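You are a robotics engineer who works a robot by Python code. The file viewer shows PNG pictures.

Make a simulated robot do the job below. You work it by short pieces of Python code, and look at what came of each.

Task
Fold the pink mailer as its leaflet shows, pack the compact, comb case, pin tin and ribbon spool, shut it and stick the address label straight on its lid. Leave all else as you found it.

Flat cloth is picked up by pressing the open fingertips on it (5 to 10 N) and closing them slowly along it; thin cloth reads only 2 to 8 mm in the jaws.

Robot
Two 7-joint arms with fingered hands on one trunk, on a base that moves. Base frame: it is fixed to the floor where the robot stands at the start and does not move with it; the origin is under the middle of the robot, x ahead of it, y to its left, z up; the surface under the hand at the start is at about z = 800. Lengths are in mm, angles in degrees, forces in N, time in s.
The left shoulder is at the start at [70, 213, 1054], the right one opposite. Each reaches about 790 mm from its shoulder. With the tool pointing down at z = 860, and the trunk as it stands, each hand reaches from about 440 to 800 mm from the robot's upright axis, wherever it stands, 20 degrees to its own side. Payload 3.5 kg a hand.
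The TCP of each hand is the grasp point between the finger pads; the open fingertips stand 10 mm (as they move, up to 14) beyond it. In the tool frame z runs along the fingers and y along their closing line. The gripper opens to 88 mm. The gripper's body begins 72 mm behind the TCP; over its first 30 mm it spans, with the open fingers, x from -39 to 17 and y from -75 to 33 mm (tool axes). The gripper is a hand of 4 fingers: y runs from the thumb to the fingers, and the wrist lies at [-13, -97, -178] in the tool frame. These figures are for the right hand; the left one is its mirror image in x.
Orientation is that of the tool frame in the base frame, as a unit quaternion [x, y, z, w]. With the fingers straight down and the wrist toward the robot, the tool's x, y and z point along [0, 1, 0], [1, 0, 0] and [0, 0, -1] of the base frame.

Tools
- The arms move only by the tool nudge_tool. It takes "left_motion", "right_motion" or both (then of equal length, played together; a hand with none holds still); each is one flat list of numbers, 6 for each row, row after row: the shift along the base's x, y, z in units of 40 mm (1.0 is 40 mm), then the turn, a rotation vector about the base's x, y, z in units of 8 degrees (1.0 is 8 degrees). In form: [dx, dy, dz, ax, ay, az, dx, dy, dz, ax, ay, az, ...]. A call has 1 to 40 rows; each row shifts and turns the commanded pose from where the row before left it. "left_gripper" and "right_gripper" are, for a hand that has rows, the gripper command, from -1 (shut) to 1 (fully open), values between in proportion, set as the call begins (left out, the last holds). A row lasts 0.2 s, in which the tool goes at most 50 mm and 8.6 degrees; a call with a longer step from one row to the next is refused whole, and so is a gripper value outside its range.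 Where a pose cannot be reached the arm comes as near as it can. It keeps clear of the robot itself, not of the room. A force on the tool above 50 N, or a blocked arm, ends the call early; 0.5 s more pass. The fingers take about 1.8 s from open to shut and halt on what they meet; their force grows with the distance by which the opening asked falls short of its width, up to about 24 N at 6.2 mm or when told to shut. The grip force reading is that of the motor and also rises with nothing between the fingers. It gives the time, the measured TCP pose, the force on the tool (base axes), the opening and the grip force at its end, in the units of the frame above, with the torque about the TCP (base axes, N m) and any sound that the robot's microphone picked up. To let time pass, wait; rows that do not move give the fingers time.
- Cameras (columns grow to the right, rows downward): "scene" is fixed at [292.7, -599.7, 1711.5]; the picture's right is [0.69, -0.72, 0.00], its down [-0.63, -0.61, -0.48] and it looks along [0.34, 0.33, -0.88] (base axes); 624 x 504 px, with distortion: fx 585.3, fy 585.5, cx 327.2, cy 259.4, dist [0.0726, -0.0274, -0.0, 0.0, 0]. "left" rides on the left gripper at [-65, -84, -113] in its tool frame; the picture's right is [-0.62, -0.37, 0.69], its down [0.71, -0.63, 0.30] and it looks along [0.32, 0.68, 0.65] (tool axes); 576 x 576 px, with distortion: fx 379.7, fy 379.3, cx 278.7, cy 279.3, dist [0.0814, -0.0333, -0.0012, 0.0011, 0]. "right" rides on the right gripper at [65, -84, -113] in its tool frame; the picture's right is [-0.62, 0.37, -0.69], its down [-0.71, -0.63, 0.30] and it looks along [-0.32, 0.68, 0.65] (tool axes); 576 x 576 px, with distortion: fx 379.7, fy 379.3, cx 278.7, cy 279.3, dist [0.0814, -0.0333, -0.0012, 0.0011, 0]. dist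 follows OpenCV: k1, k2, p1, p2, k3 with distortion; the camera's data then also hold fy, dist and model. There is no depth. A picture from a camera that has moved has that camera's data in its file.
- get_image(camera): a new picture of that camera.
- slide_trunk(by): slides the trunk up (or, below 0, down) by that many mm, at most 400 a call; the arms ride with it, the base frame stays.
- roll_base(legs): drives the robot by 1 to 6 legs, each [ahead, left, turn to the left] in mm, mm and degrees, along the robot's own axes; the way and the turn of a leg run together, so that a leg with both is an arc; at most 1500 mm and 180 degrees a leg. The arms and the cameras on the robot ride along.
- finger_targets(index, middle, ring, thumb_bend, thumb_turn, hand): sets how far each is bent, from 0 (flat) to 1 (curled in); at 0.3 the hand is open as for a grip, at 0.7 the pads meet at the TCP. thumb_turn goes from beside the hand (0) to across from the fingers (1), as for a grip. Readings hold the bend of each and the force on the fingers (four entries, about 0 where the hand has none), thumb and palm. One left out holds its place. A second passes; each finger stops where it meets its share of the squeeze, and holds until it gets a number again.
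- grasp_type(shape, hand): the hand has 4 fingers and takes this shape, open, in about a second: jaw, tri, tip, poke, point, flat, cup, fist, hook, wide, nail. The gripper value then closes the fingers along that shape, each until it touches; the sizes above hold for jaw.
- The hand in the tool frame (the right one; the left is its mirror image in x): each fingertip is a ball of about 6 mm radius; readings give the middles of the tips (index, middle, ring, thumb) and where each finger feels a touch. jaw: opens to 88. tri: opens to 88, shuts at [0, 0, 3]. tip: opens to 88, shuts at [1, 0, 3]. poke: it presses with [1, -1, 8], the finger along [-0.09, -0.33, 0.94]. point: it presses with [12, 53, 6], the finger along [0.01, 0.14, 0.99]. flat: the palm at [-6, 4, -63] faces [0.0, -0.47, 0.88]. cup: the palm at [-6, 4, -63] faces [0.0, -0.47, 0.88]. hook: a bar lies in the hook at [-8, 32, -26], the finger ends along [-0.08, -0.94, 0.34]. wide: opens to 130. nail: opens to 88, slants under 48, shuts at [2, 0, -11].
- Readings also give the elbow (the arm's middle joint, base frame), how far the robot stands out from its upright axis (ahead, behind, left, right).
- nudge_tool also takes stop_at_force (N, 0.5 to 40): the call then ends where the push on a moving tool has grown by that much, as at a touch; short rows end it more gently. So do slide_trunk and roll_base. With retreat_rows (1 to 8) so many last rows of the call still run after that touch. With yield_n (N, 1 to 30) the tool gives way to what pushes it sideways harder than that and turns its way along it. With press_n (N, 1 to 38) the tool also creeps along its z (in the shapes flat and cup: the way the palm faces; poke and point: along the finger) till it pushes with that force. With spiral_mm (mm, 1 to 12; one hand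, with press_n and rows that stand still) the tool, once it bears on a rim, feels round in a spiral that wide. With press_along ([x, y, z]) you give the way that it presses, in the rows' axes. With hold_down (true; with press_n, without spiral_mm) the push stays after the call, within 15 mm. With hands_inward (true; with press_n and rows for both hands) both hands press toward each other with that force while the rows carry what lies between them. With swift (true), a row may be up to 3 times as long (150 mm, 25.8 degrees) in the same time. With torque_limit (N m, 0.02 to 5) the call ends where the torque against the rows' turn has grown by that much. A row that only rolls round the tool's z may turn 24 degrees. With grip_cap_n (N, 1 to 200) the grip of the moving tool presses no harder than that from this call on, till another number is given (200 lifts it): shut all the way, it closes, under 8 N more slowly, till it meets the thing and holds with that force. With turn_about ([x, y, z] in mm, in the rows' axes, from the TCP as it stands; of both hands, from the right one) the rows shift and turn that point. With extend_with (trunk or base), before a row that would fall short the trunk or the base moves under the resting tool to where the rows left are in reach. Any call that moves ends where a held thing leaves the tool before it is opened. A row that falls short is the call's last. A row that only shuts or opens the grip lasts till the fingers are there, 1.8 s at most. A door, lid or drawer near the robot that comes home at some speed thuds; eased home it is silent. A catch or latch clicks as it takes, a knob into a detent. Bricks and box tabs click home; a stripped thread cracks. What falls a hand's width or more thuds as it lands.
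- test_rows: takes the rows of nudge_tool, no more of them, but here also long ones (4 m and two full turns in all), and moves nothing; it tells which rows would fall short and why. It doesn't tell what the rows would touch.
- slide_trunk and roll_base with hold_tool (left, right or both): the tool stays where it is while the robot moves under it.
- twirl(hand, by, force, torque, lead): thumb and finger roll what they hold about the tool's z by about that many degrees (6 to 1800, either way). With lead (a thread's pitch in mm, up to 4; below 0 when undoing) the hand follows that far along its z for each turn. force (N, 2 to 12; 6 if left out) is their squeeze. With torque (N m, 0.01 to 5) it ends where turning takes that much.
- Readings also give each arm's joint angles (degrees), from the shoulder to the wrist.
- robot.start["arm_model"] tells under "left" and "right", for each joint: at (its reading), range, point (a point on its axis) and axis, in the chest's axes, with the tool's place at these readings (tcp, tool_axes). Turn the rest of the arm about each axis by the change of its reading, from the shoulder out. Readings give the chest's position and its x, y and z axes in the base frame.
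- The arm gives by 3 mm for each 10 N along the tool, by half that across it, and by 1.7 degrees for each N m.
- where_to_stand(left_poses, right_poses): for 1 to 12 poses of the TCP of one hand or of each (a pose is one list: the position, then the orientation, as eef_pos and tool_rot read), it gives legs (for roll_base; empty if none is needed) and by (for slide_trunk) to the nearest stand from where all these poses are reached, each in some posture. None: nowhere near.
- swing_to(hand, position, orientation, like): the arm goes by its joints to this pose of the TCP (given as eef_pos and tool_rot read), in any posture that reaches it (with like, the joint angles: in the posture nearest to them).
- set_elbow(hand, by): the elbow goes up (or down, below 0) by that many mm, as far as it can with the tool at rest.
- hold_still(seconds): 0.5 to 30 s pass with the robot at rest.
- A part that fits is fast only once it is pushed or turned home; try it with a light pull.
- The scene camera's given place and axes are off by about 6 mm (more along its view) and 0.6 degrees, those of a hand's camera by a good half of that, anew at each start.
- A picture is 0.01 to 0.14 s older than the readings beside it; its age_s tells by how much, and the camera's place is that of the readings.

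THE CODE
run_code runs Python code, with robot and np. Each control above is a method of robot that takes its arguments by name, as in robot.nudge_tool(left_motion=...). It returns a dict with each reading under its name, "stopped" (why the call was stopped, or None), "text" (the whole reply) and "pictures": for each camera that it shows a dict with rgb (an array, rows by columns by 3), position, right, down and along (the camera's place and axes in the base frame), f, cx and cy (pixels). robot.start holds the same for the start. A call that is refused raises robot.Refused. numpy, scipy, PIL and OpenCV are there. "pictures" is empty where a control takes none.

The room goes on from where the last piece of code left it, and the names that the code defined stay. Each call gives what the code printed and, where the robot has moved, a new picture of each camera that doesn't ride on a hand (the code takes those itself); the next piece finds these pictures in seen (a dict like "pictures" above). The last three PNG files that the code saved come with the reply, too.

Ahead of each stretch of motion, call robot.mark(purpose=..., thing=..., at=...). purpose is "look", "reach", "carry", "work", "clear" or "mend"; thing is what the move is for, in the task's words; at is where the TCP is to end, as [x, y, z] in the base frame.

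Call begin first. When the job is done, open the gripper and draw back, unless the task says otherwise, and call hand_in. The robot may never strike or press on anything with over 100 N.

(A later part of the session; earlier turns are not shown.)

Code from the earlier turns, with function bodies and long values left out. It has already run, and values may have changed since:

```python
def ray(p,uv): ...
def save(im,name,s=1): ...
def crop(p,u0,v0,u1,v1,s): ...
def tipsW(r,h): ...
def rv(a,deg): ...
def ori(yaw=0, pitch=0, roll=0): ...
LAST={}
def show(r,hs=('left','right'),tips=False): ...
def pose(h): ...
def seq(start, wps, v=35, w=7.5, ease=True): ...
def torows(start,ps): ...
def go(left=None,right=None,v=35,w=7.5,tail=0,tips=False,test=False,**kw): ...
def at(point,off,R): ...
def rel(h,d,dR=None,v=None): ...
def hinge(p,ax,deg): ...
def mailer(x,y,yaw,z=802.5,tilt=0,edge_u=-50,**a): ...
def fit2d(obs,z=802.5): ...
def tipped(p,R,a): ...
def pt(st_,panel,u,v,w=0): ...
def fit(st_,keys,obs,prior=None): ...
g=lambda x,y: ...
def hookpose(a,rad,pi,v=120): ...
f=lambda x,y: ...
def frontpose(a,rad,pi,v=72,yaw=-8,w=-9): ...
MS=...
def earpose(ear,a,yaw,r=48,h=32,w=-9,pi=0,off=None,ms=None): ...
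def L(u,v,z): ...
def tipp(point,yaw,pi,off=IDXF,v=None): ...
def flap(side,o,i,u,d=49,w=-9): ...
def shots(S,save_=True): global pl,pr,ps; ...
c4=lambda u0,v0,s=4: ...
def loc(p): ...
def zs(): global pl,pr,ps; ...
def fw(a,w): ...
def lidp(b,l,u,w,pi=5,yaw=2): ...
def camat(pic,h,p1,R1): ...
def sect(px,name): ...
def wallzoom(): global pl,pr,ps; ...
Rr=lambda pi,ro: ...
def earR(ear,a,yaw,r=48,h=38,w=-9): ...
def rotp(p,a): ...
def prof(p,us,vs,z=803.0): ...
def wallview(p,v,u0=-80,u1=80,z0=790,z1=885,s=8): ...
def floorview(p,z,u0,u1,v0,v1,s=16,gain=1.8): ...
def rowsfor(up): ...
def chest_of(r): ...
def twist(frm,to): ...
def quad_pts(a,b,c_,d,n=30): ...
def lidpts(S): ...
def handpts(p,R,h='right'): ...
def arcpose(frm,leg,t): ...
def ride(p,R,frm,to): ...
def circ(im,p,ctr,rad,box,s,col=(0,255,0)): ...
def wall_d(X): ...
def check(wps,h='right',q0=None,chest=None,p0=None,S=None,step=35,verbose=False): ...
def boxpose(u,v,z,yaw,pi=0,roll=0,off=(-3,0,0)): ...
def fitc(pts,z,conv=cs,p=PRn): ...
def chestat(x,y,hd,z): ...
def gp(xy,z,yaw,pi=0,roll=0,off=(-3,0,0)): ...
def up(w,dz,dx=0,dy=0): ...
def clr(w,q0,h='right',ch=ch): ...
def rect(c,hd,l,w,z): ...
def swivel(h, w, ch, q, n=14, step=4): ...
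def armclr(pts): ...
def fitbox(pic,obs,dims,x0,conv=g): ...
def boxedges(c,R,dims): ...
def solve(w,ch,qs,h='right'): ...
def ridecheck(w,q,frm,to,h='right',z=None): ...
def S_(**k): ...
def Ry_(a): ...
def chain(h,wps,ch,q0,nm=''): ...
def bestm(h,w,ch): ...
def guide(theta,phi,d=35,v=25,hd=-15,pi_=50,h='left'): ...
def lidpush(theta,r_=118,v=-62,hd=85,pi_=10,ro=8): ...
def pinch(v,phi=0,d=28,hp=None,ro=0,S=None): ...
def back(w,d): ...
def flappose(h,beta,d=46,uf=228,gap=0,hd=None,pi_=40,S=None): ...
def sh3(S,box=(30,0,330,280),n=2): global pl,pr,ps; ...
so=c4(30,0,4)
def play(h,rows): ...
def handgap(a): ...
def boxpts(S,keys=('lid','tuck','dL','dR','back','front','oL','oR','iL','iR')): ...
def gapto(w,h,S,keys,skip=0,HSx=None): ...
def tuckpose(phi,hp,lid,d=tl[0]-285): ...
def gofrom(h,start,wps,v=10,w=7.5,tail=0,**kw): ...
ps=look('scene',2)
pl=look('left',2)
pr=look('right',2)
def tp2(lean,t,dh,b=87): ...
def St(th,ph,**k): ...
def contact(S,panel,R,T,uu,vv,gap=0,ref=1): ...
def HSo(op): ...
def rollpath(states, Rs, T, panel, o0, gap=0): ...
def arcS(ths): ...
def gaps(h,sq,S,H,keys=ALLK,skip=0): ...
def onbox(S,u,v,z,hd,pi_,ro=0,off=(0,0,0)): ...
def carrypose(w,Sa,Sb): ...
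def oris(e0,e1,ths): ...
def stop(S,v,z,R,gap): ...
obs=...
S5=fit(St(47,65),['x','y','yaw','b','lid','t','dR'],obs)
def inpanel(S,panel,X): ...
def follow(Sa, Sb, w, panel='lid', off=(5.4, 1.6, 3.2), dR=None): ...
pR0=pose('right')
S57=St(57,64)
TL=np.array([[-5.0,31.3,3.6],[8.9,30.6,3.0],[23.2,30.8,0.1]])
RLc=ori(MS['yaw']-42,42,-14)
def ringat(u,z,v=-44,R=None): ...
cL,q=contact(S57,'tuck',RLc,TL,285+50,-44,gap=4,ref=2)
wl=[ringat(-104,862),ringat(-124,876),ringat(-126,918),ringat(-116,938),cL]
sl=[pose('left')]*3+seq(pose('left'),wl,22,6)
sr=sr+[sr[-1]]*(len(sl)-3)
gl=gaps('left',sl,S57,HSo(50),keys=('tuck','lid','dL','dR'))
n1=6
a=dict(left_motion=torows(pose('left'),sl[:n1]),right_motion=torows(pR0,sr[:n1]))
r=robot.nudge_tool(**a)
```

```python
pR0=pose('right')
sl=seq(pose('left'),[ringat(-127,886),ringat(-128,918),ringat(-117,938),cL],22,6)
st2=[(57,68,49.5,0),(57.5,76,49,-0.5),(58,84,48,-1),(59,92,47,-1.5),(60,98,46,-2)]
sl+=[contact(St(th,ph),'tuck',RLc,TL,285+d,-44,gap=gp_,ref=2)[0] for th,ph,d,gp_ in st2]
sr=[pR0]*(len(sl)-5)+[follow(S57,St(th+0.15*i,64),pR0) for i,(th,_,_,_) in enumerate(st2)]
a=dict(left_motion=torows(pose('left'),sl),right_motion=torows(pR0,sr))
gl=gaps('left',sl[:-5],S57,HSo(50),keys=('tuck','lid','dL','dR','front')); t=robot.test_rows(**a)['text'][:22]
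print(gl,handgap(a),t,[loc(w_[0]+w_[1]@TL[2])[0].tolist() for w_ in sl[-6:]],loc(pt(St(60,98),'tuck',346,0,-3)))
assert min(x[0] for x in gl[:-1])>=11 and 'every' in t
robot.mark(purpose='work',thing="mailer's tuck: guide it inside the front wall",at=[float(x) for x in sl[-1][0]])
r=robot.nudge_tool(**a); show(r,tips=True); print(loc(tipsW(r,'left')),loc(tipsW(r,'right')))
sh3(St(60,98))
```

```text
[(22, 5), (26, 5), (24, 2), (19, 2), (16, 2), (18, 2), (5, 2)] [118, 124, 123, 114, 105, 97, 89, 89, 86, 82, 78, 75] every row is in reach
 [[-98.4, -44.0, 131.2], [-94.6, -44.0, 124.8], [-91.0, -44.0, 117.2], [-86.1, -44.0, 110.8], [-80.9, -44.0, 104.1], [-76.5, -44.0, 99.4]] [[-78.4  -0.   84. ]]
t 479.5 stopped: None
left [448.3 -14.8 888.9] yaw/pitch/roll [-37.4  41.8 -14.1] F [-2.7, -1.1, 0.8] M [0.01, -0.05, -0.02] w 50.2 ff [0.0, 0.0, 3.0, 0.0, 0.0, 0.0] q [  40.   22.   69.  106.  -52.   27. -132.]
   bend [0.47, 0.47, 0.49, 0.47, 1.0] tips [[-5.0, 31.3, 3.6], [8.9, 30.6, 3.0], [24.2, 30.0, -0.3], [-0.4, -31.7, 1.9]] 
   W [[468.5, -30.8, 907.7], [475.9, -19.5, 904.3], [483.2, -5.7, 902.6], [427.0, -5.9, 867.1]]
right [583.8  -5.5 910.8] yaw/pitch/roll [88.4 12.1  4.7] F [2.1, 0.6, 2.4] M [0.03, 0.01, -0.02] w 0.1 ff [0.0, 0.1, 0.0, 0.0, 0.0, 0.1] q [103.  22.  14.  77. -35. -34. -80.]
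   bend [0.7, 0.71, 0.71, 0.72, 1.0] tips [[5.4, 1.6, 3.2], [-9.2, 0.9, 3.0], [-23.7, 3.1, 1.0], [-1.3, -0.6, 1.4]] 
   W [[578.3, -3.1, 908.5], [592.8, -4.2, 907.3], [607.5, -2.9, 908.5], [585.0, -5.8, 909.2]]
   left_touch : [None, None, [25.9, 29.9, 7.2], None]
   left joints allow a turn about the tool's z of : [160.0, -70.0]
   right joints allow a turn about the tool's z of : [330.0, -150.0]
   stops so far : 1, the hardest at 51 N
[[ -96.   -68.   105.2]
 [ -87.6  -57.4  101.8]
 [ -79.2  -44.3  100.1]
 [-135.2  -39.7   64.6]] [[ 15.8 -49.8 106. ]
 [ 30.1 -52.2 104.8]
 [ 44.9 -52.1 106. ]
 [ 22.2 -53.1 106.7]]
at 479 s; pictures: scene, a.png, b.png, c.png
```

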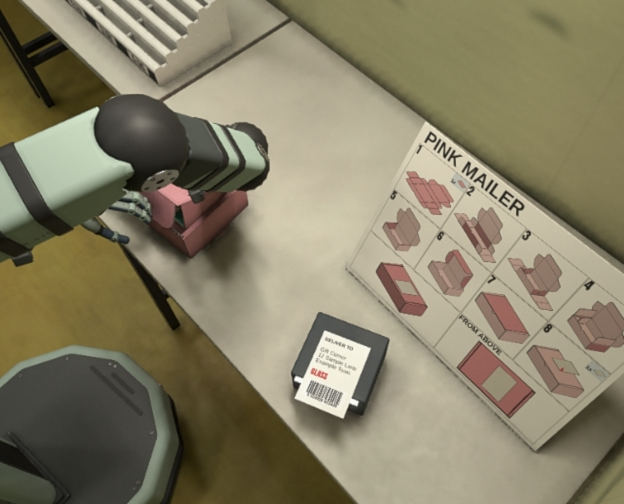

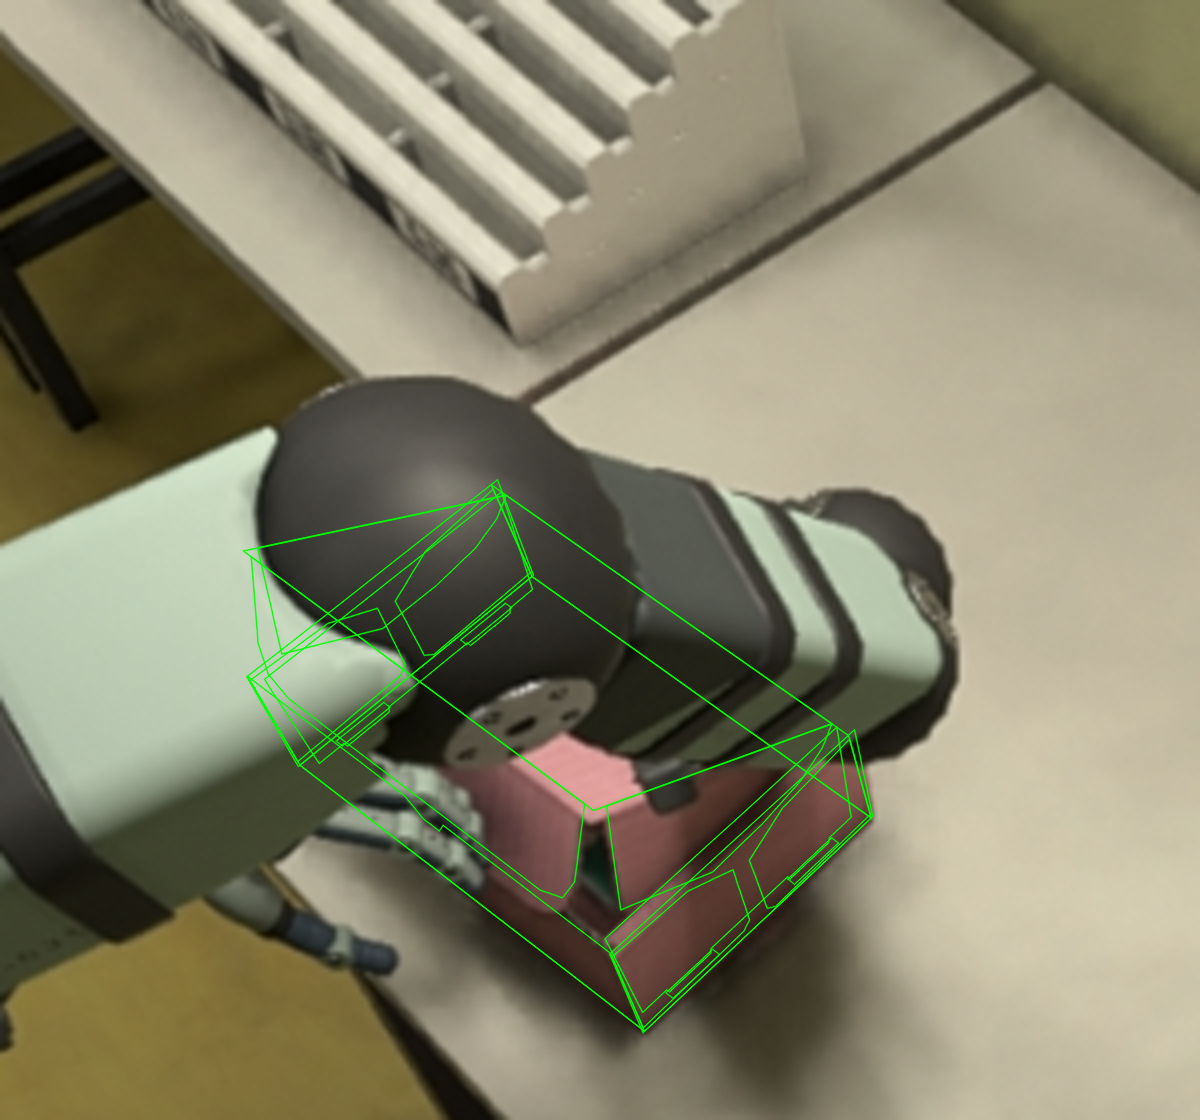

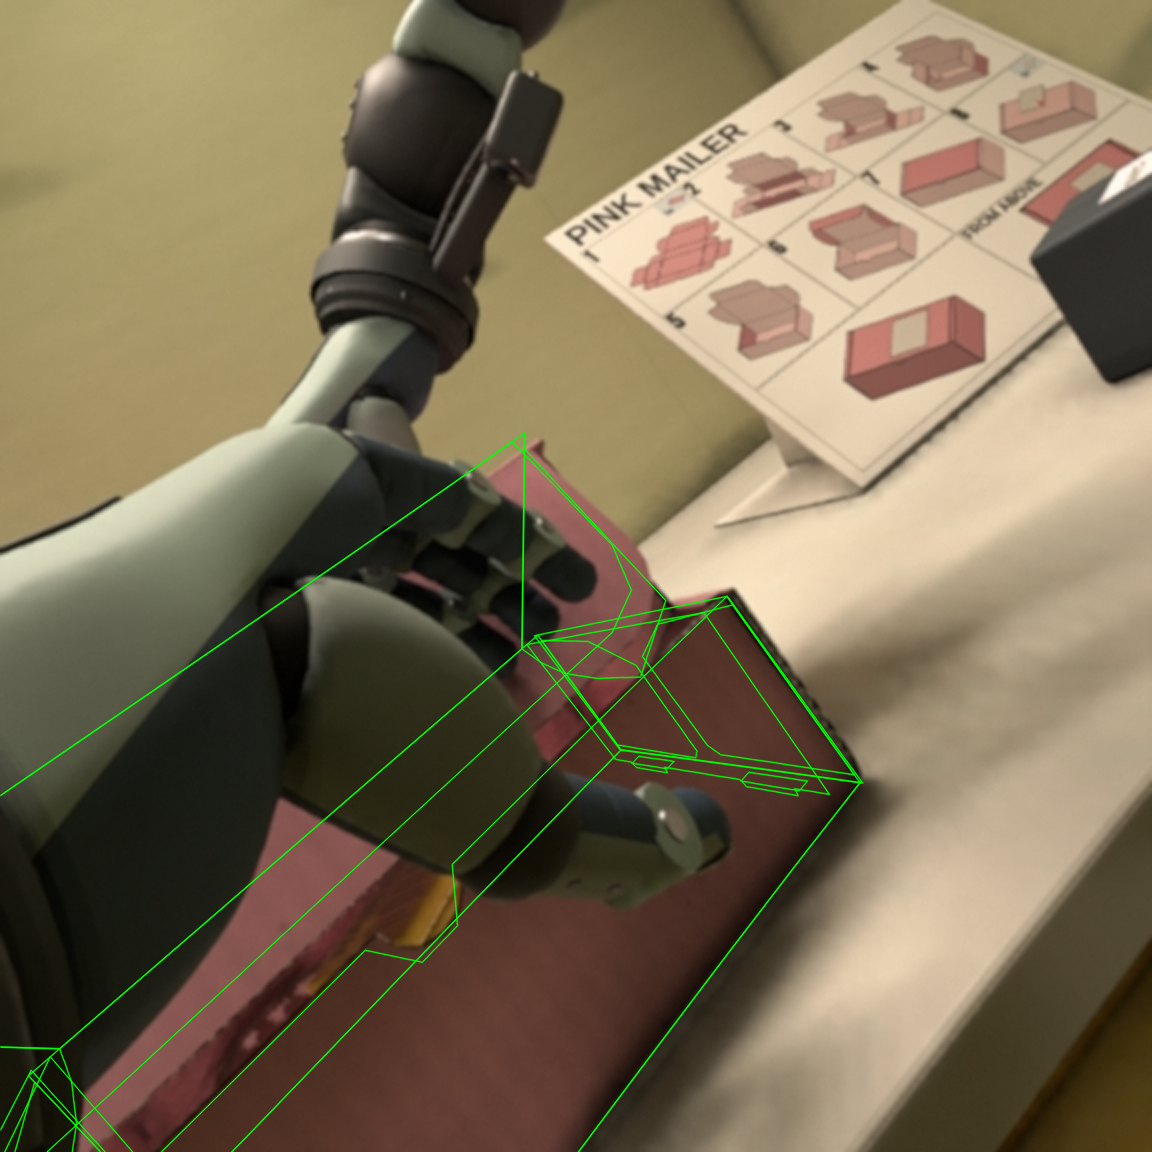

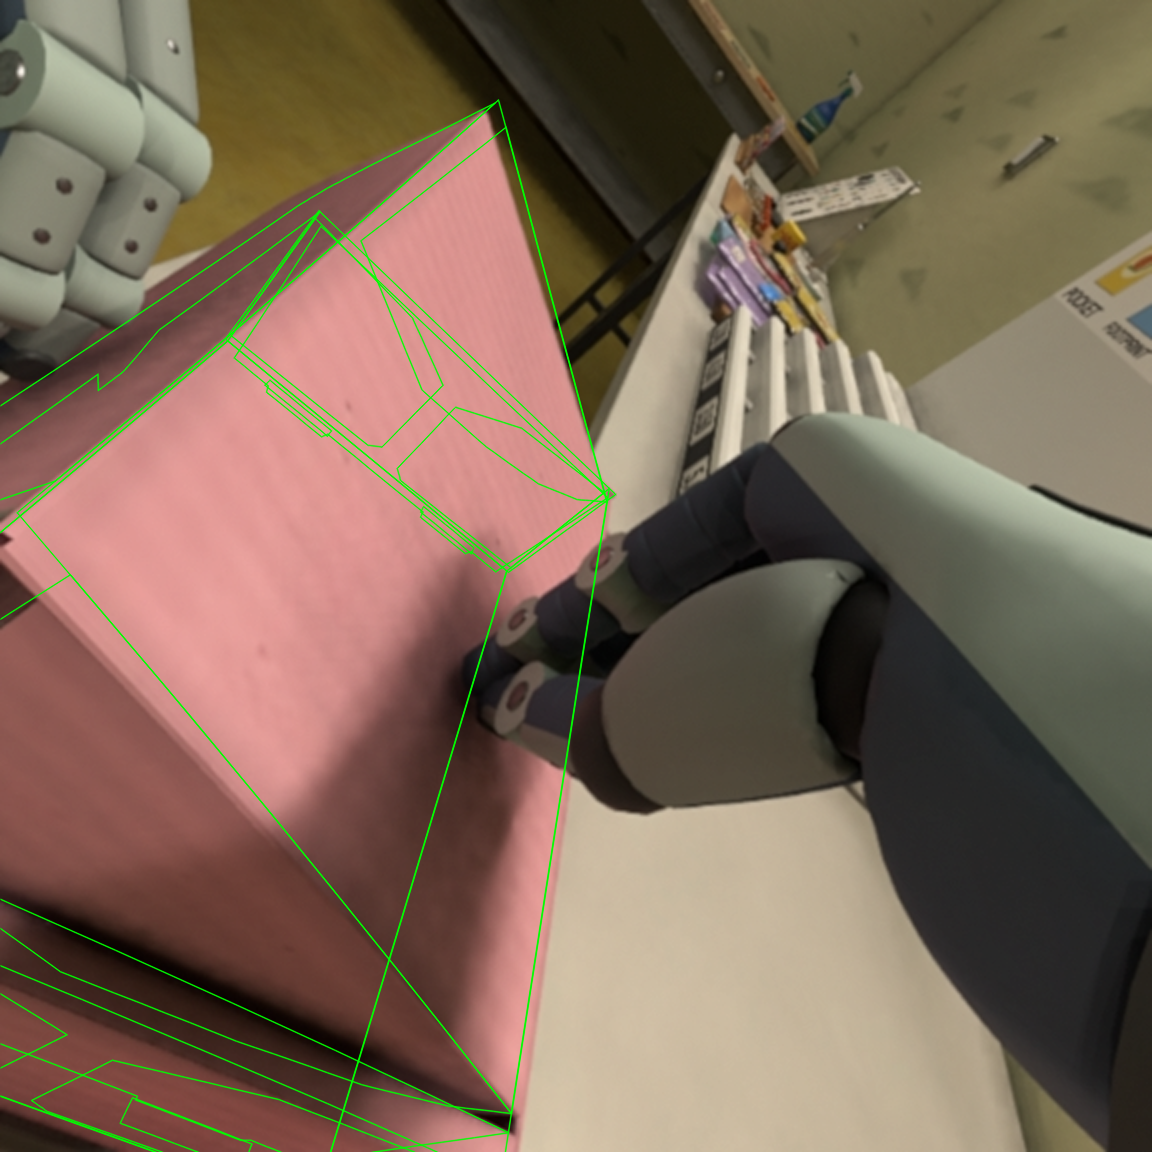

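```python
save(crop(pl,230,200,400,390,6),'a.png'); save(crop(ps,130,180,220,270,12),'b.png'); save(crop(pl,20,400,260,576,5),'c.png')
```

```text
at 479 s; pictures: a.png, b.png, c.png
```

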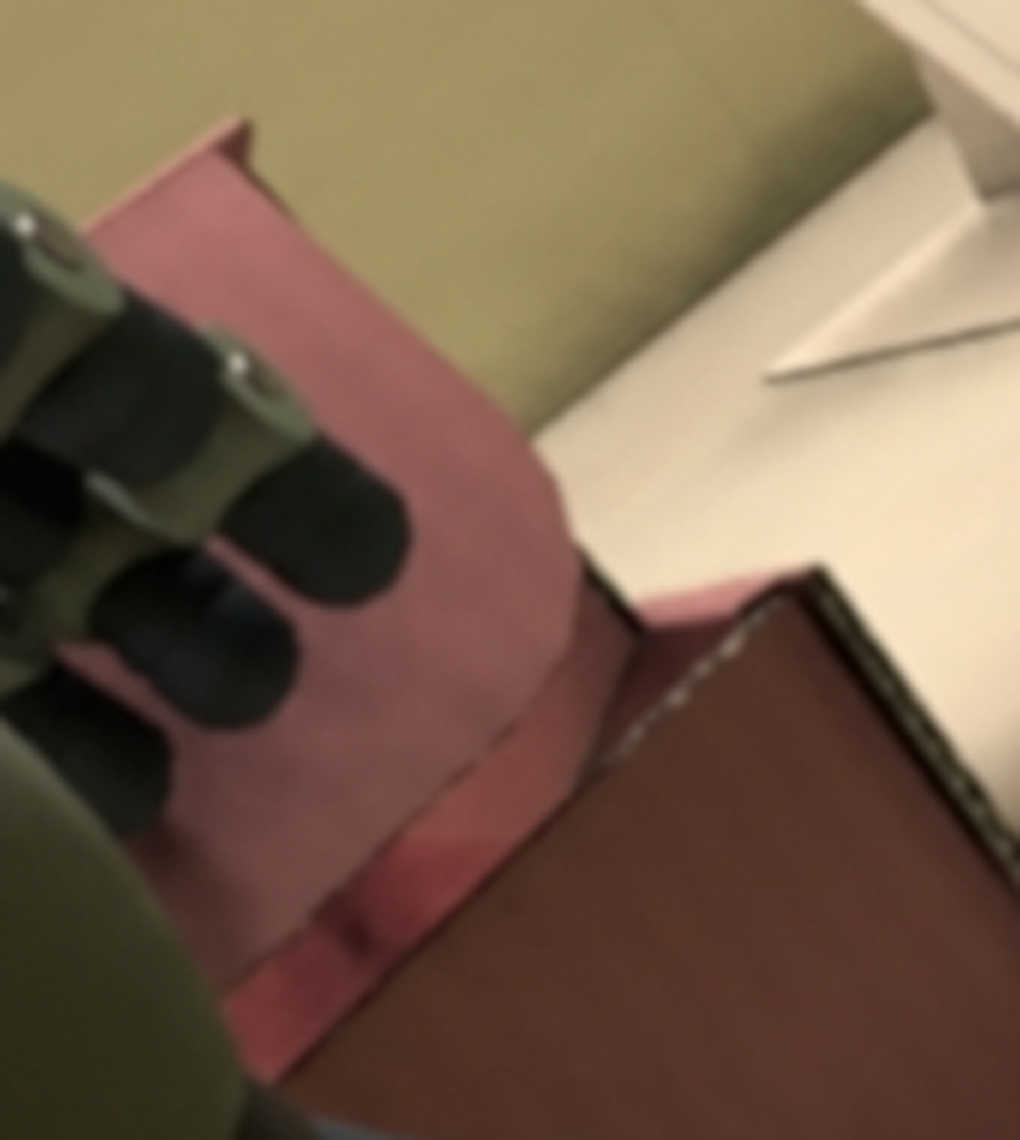

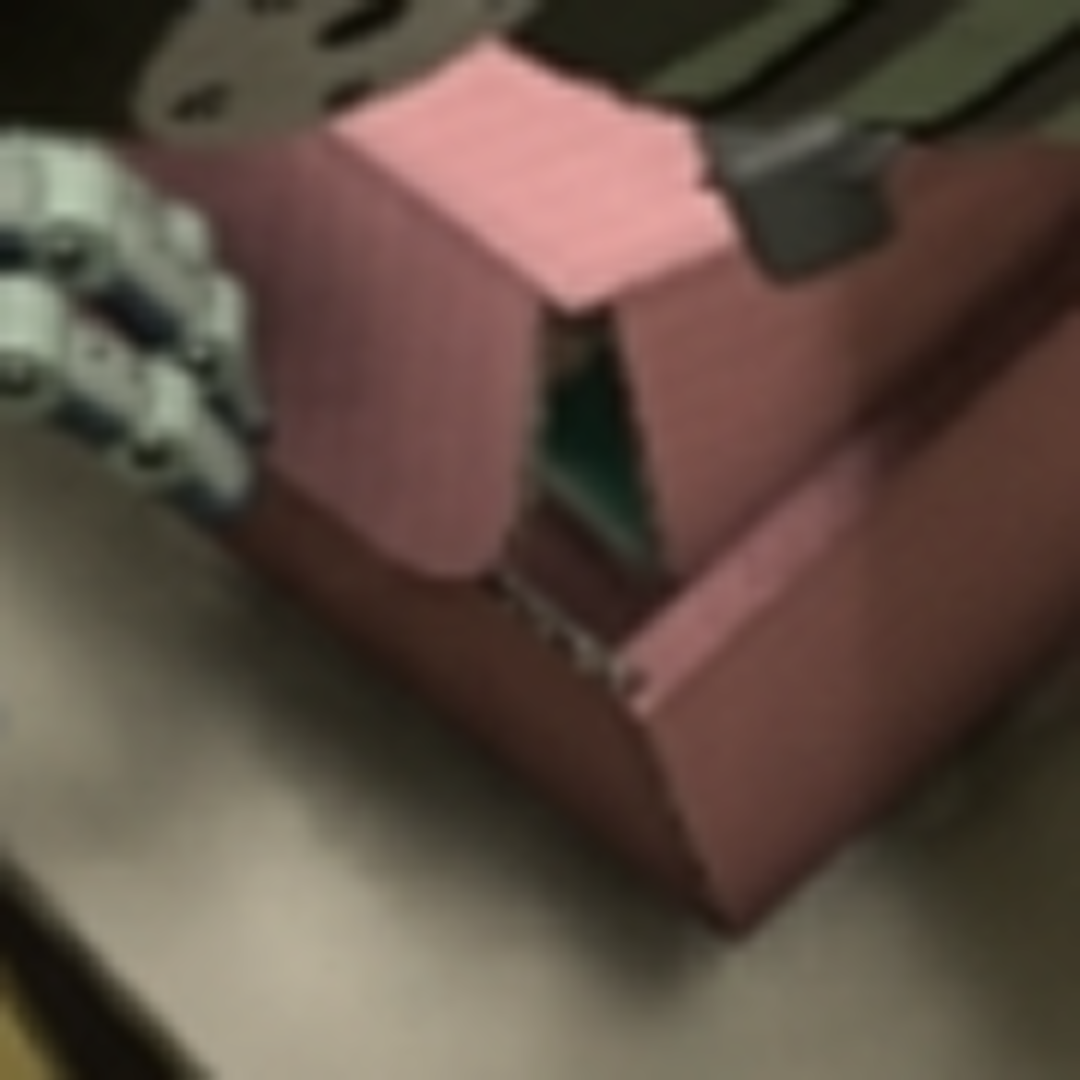

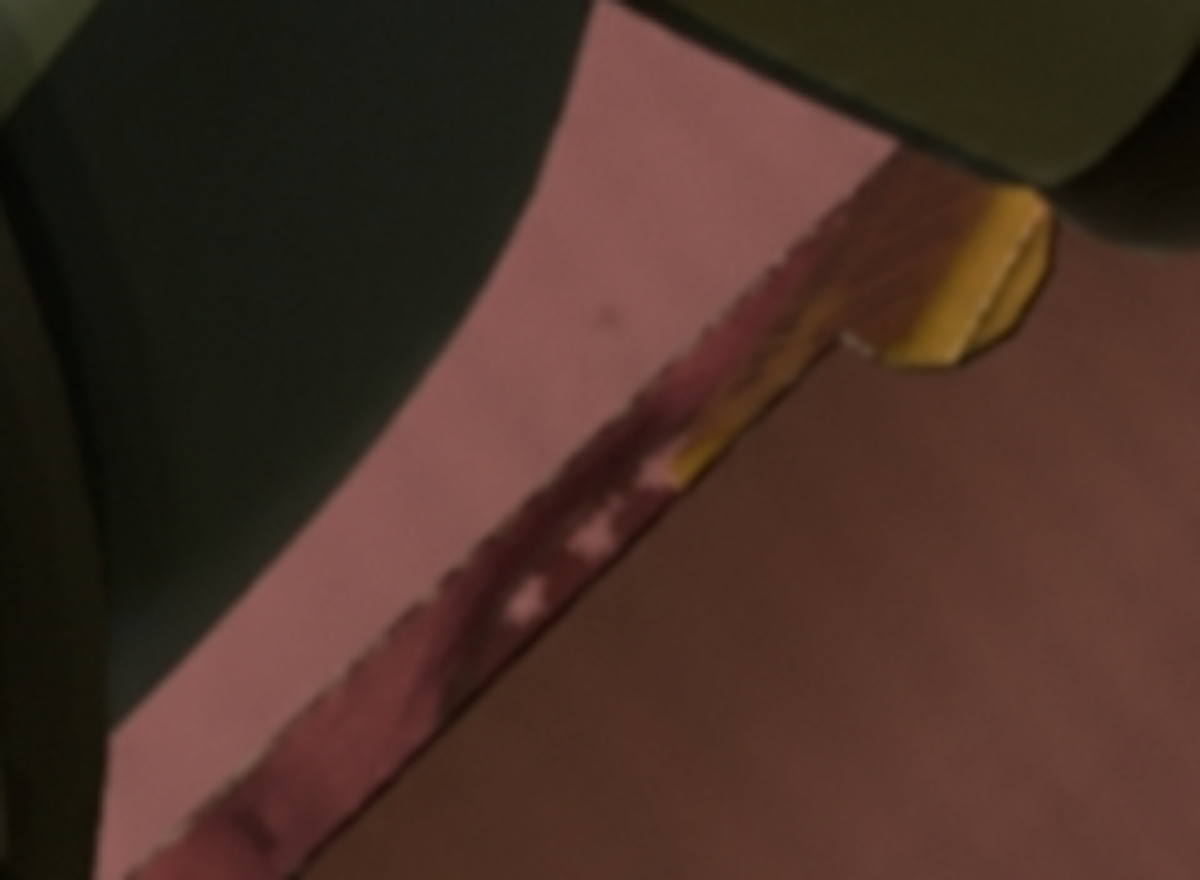

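```python
def line2d(obs):
    Mi=np.linalg.inv(mailer(**MS)[1]['floor']); A=[];b=[]
    for p,px in obs:
        o=(Mi@np.r_[p['position'],1])[[0,2]]; d=(Mi[:3,:3]@ray(p,[px])[0])[[0,2]]; n=np.array([d[1],-d[0]])/np.linalg.norm(d); A.append(n); b.append(n@o)
    x=np.linalg.lstsq(np.array(A),np.array(b),rcond=None)[0]; return x.round(1),(np.array(A)@x-b).round(1)
ca=c4(230,200,6); cb=c4(130,180,12); cc=c4(20,400,5)
print('tuck edge',line2d([(pl,ca(222,1008)),(pl,ca(500,738)),(pl,cc(897,147)),(pl,cc(450,577)),(ps,cb(280,472)),(ps,cb(380,545))]))
print('wall top outer',line2d([(pl,ca(278,1080)),(pl,ca(600,778)),(pl,cc(838,340)),(pl,cc(300,872)),(ps,cb(505,590)),(ps,cb(640,712))]))
print('crease',line2d([(pl,ca(95,235)),(pl,ca(212,155)),(ps,cb(335,130)),(ps,cb(545,295))]))
print('crease right cam',line2d([(pr,g(486,113)),(pr,g(20,522)),(pl,ca(95,235)),(pl,ca(212,155))]))
print('wall bottom',line2d([(pl,g(862,782)),(pl,g(600,1120)),(ps,cb(735,938)),(ps,cb(300,600))]))
print('touch',loc(pose('left')[0]+pose('left')[1]@np.array(LAST['left_touch'][2])))
```

```text
tuck edge (array([-82.3,  79.1]), array([-0.4,  0.1,  0.3, -0. , -0.2,  0.2]))
wall top outer (array([-74.3,  68.3]), array([ 0.3, -0.4,  0. ,  0. ,  1. , -1. ]))
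crease (array([-56.1, 133.8]), array([ 0.2, -0.2,  0.5, -0.5]))
crease right cam (array([-53. , 133.9]), array([-0.1,  0.1,  0.2, -0.2]))
wall bottom (array([-74.4,   0.2]), array([-0.4,  0.4, -0.1,  0.1]))
touch [[-75.4 -47.4  94.2]]
at 479 s; pictures: none, as the robot has not moved
```

```python
def bx(du,dz,dv=0): return rv([0,0,1],MS['yaw'])@np.array([du,dv,dz],float)
r=go(left=[rel('left',bx(10.5,-3))],v=4); print(loc(tipsW(r,'left'))[2],r.get('left_touch'))
sh3(St(63.5,103))
save(crop(pl,200,190,420,410,5),'b.png'); save(crop(ps,130,180,220,270,12),'a.png')
```

```text
t 480.4 stopped: None
left [458.1 -13.2 882.2] yaw/pitch/roll [-37.5  41.7 -14. ] F [-3.7, 0.3, 1.0] M [0.0, -0.08, 0.02] w 50.2 ff [0.0, 0.0, 4.5, 0.0, 0.0, 0.0] q [  41.   22.   69.  104.  -50.   27. -130.]
right [584.   -5.6 911.1] yaw/pitch/roll [88.5 12.1  4.7] F [2.6, 0.3, 1.9] M [0.01, 0.0, -0.02] w 0.1 ff [0.0, 0.1, 0.0, 0.0, 0.0, 0.0] q [103.  22.  14.  77. -35. -34. -80.]
   left_touch : [None, None, [26.8, 36.5, 1.4], None]
   left joints allow a turn about the tool's z of : [160.0, -70.0]
   stops so far : 1, the hardest at 51 N
[-69.3 -43.7  93.4] [None, None, [26.8, 36.5, 1.4], None]
at 480 s; pictures: scene, c.png, b.png, a.png
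```

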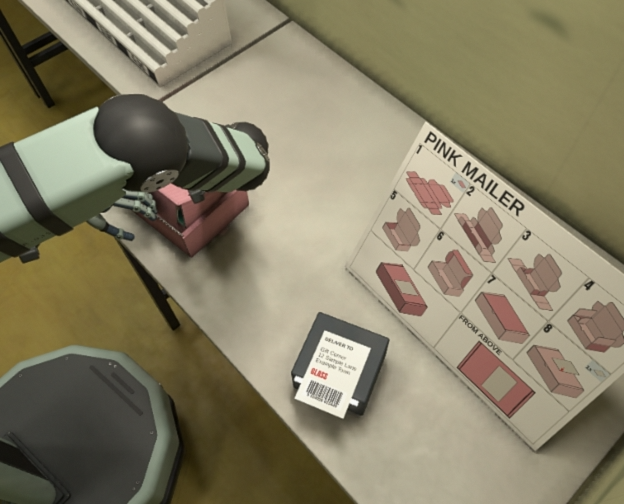

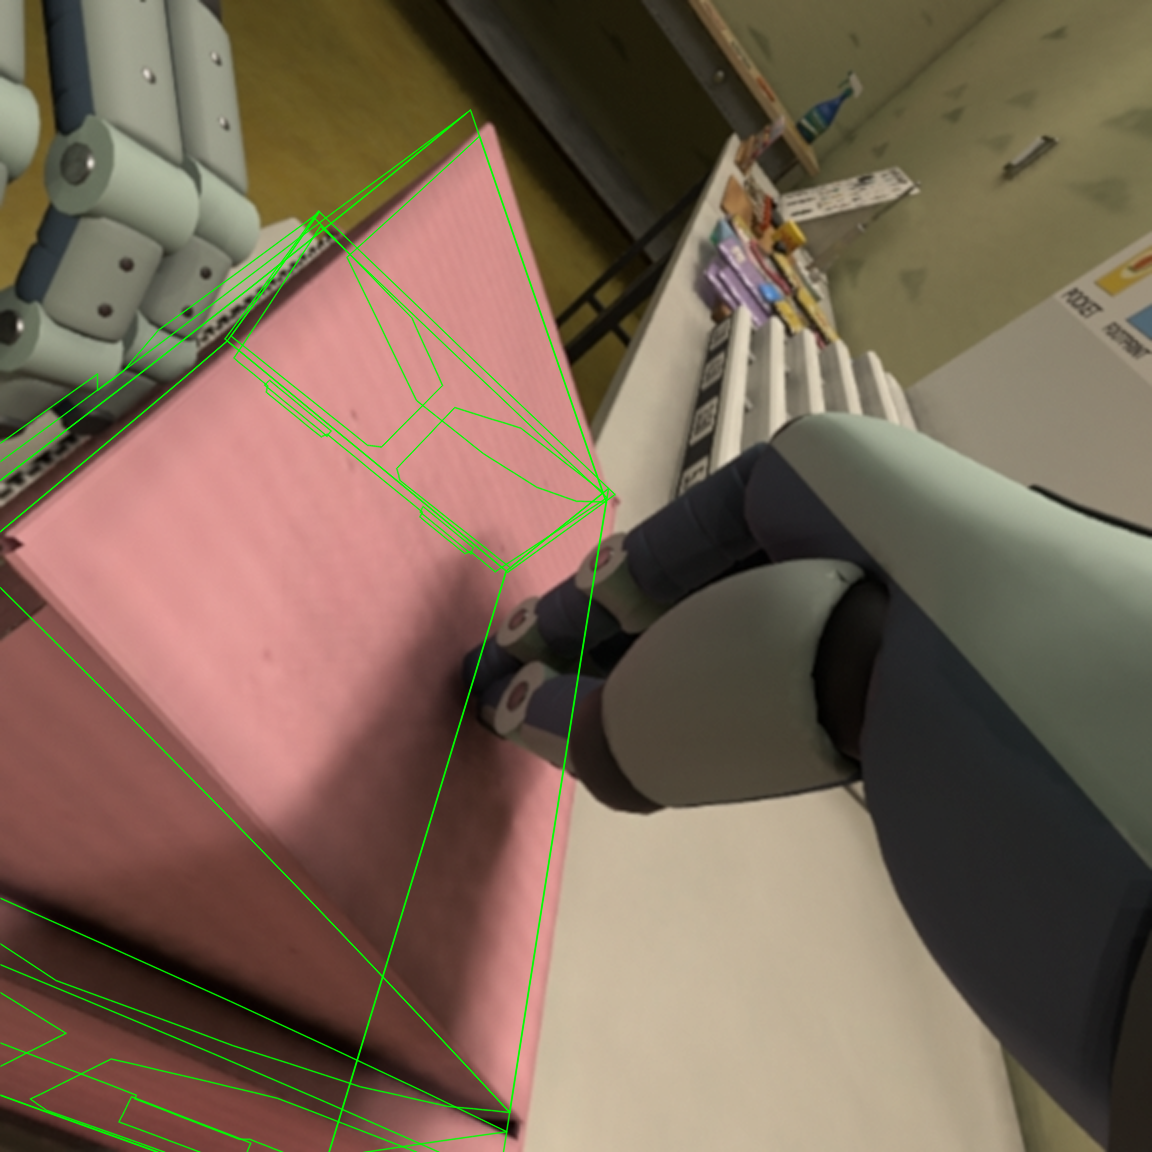

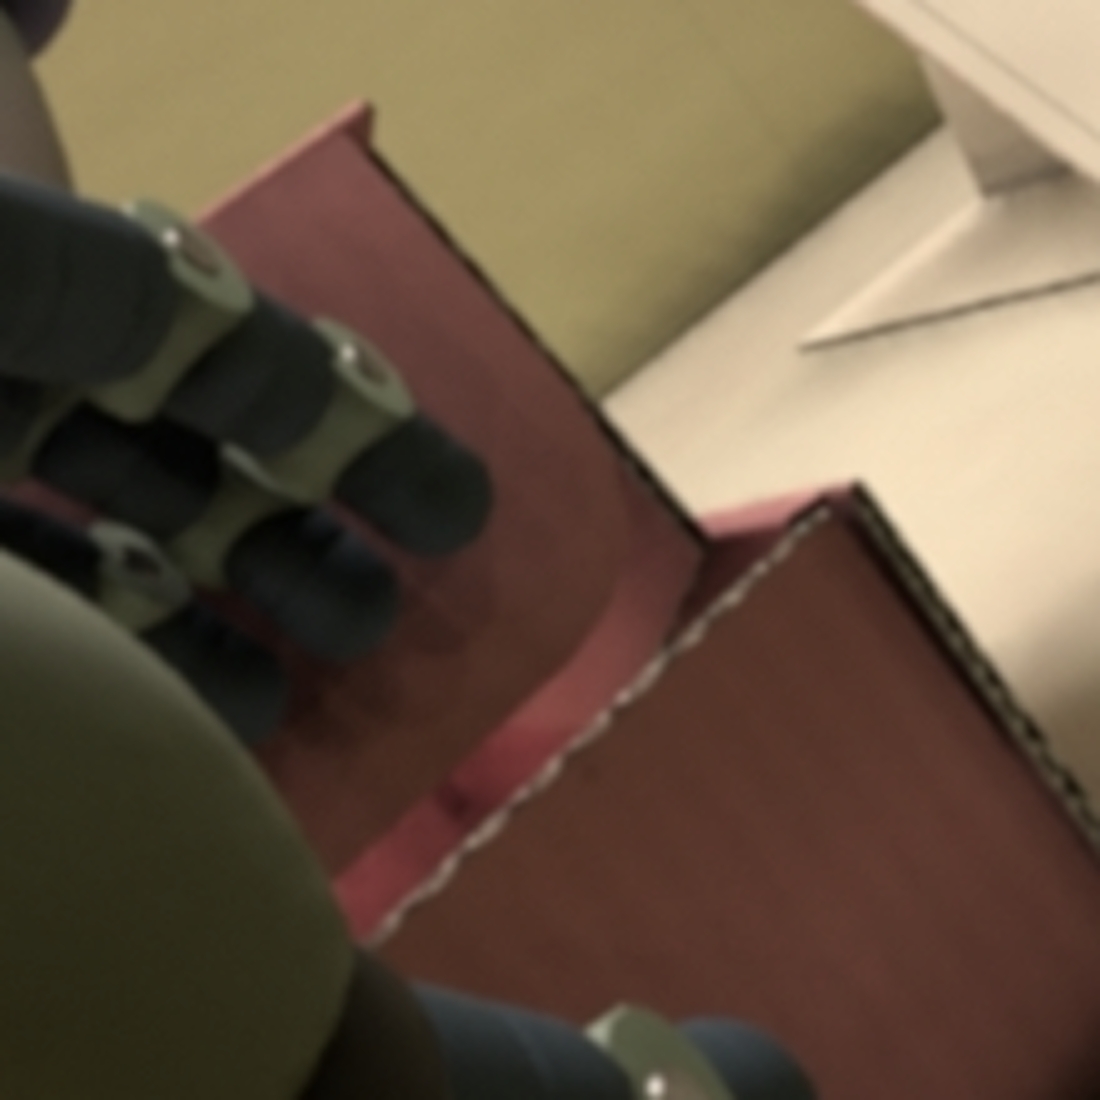

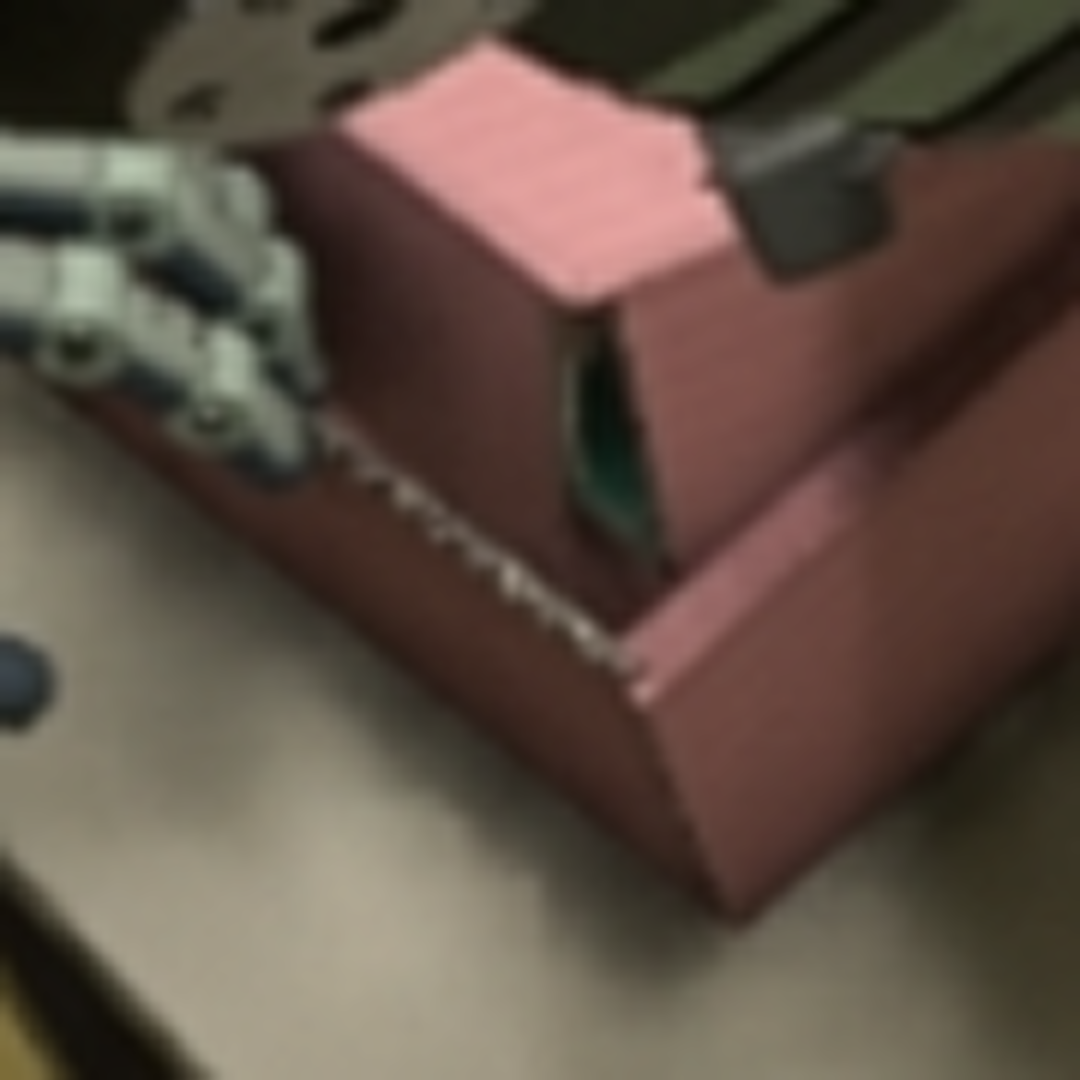

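```python
ca=c4(200,190,5)
print('wall top',line2d([(pl,ca(385,925)),(pl,ca(640,682)),(pl,ca(825,512)),(ps,cb(400,490)),(ps,cb(590,635))]), line2d([(pl,ca(385,925)),(pl,ca(640,682)),(pr,g(20,475)),(pr,g(260,295))]))
print('crease',line2d([(pl,ca(200,222)),(pl,ca(345,130)),(ps,cb(345,125)),(ps,cb(550,290))]))
Mi=np.linalg.inv(mailer(**MS)[1]['floor'])
for px in (ca(335,890),ca(560,670)):
    o=(Mi@np.r_[pl['position'],1])[[0,2]]; d=(Mi[:3,:3]@ray(pl,[px])[0])[[0,2]]; print('edge ray',[(u,round(o[1]+d[1]/d[0]*(u-o[0]),1)) for u in (-72,-68,-64)])
print('touch',loc(pose('left')[0]+pose('left')[1]@np.array(LAST['left_touch'][2])))
save(crop(pr,0,80,220,300,5),'a.png')
```

```text
wall top (array([-70.5,  67. ]), array([ 0.3,  0.1, -0.4,  0. , -0. ])) (array([-67.8,  66.3]), array([ 0.1, -0.1, -0.9,  0.9]))
crease (array([-54.5, 132.6]), array([ 0.5, -0.5,  0.7, -0.7]))
edge ray [(-72, np.float64(73.6)), (-68, np.float64(72.5)), (-64, np.float64(71.3))]
edge ray [(-72, np.float64(74.3)), (-68, np.float64(73.2)), (-64, np.float64(72.0))]
touch [[-62.7 -45.3  95.8]]
at 480 s; pictures: a.png
```

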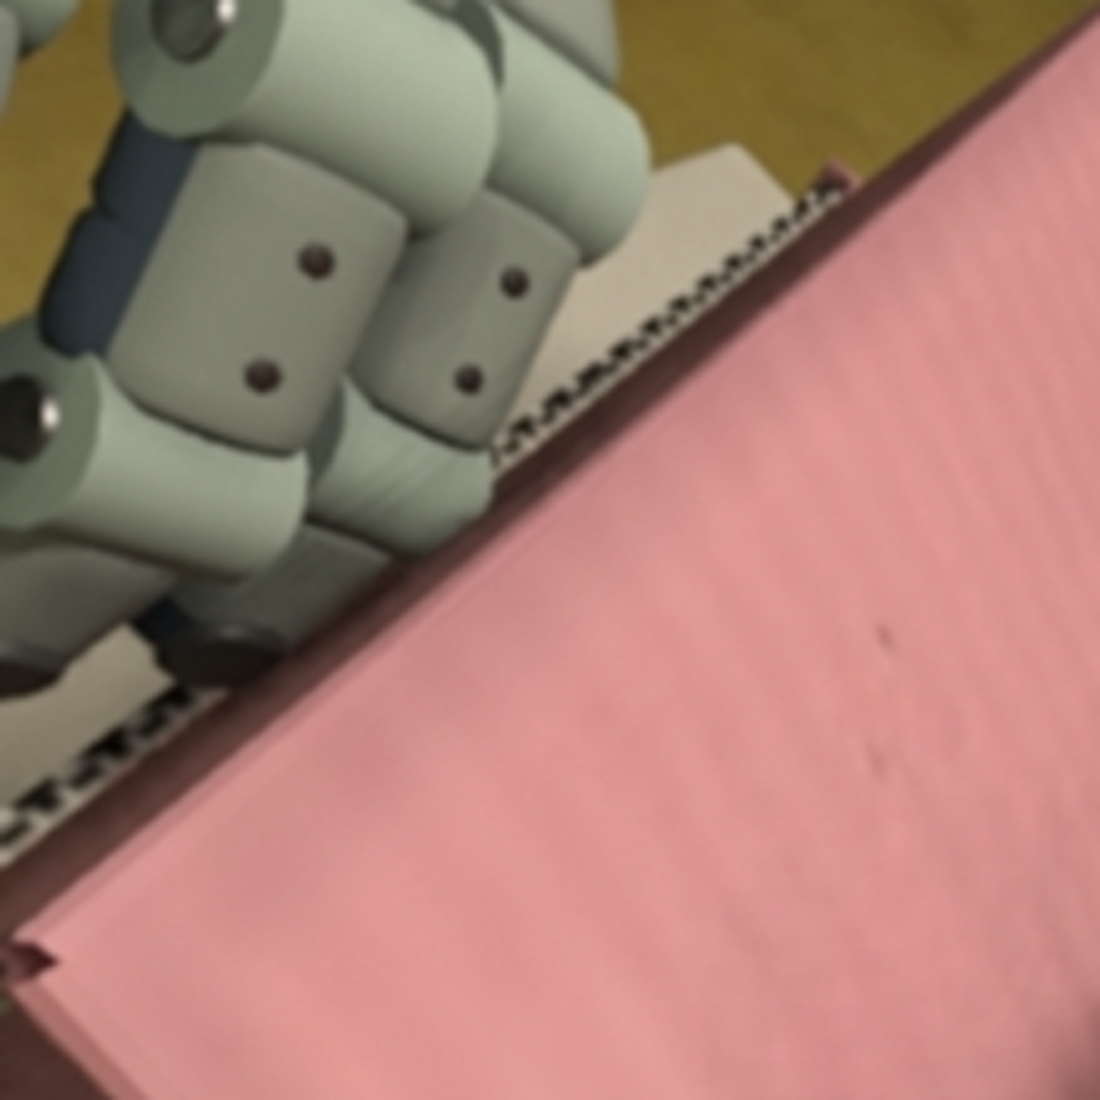

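```python
MS.update(x=MS['x']+3.5,y=MS['y']+0.3,b=91); Sn=St(63.5,103)
pR0=pose('right'); print(inpanel(Sn,'lid',tipsW(LAST,'right'))[0]-[142,0,0])
sr=[follow(Sn,St(th,103),pR0) for th in (64,65.5,67.5,70,72.5)]
pL=pose('left'); cum=np.cumsum([(1.5,0),(1,-1.5),(0,-3),(-1.5,-3),(-2,-2)],0)
sl=[(pL[0]+bx(du,dz),pL[1]) for du,dz in cum]
robot.mark(purpose='work',thing="mailer's tuck: push it in behind the front wall",at=[float(x) for x in sr[-1][0]])
r=robot.nudge_tool(left_motion=torows(pL,sl),right_motion=torows(pR0,sr)); show(r,tips=True); print(loc(tipsW(r,'left'))[2])
sh3(St(72,101)); save(pl['rgb'],'b.png',2); save(crop(ps,130,180,220,270,12),'a.png')
```

```text
[ 71.11 -49.96  -7.3 ]
t 481.8 stopped: None
left [456.9 -13.7 873.6] yaw/pitch/roll [-37.4  41.7 -14. ] F [-5.0, 0.7, -1.1] M [-0.04, -0.07, 0.04] w 50.2 ff [0.1, 0.0, 5.1, 0.0, 0.0, 0.0] q [  40.   21.   69.  102.  -50.   26. -129.]
   bend [0.47, 0.47, 0.48, 0.47, 1.0] tips [[-5.0, 31.3, 3.6], [8.9, 30.6, 3.0], [22.7, 30.8, 0.2], [-0.4, -31.7, 1.9]] 
   W [[477.1, -29.7, 892.4], [484.6, -18.4, 889.0], [491.7, -6.3, 887.8], [435.5, -4.7, 851.9]]
right [580.1  -7.5 904.9] yaw/pitch/roll [88.6 12.2  4.5] F [6.1, 0.2, 7.7] M [0.01, 0.0, -0.03] w 0.1 ff [0.1, 0.0, 0.0, 0.1, 0.0, 0.0] q [102.  22.  14.  77. -36. -33. -81.]
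   bend [0.7, 0.71, 0.71, 0.72, 1.0] tips [[5.7, 0.9, 3.2], [-9.2, 0.9, 3.0], [-23.7, 3.1, 1.0], [-2.5, -0.8, 1.1]] 
   W [[574.2, -5.8, 902.4], [589.1, -6.2, 901.4], [603.8, -4.8, 902.7], [582.5, -8.1, 903.5]]
   left_touch : [None, None, [27.8, 43.1, -9.1], None]
   left joints allow a turn about the tool's z of : [150.0, -70.0]
   right joints allow a turn about the tool's z of : [330.0, -150.0]
   stops so far : 1, the hardest at 51 N
[-74.3 -45.6  85.3]
at 482 s; pictures: scene, c.png, b.png, a.png
```

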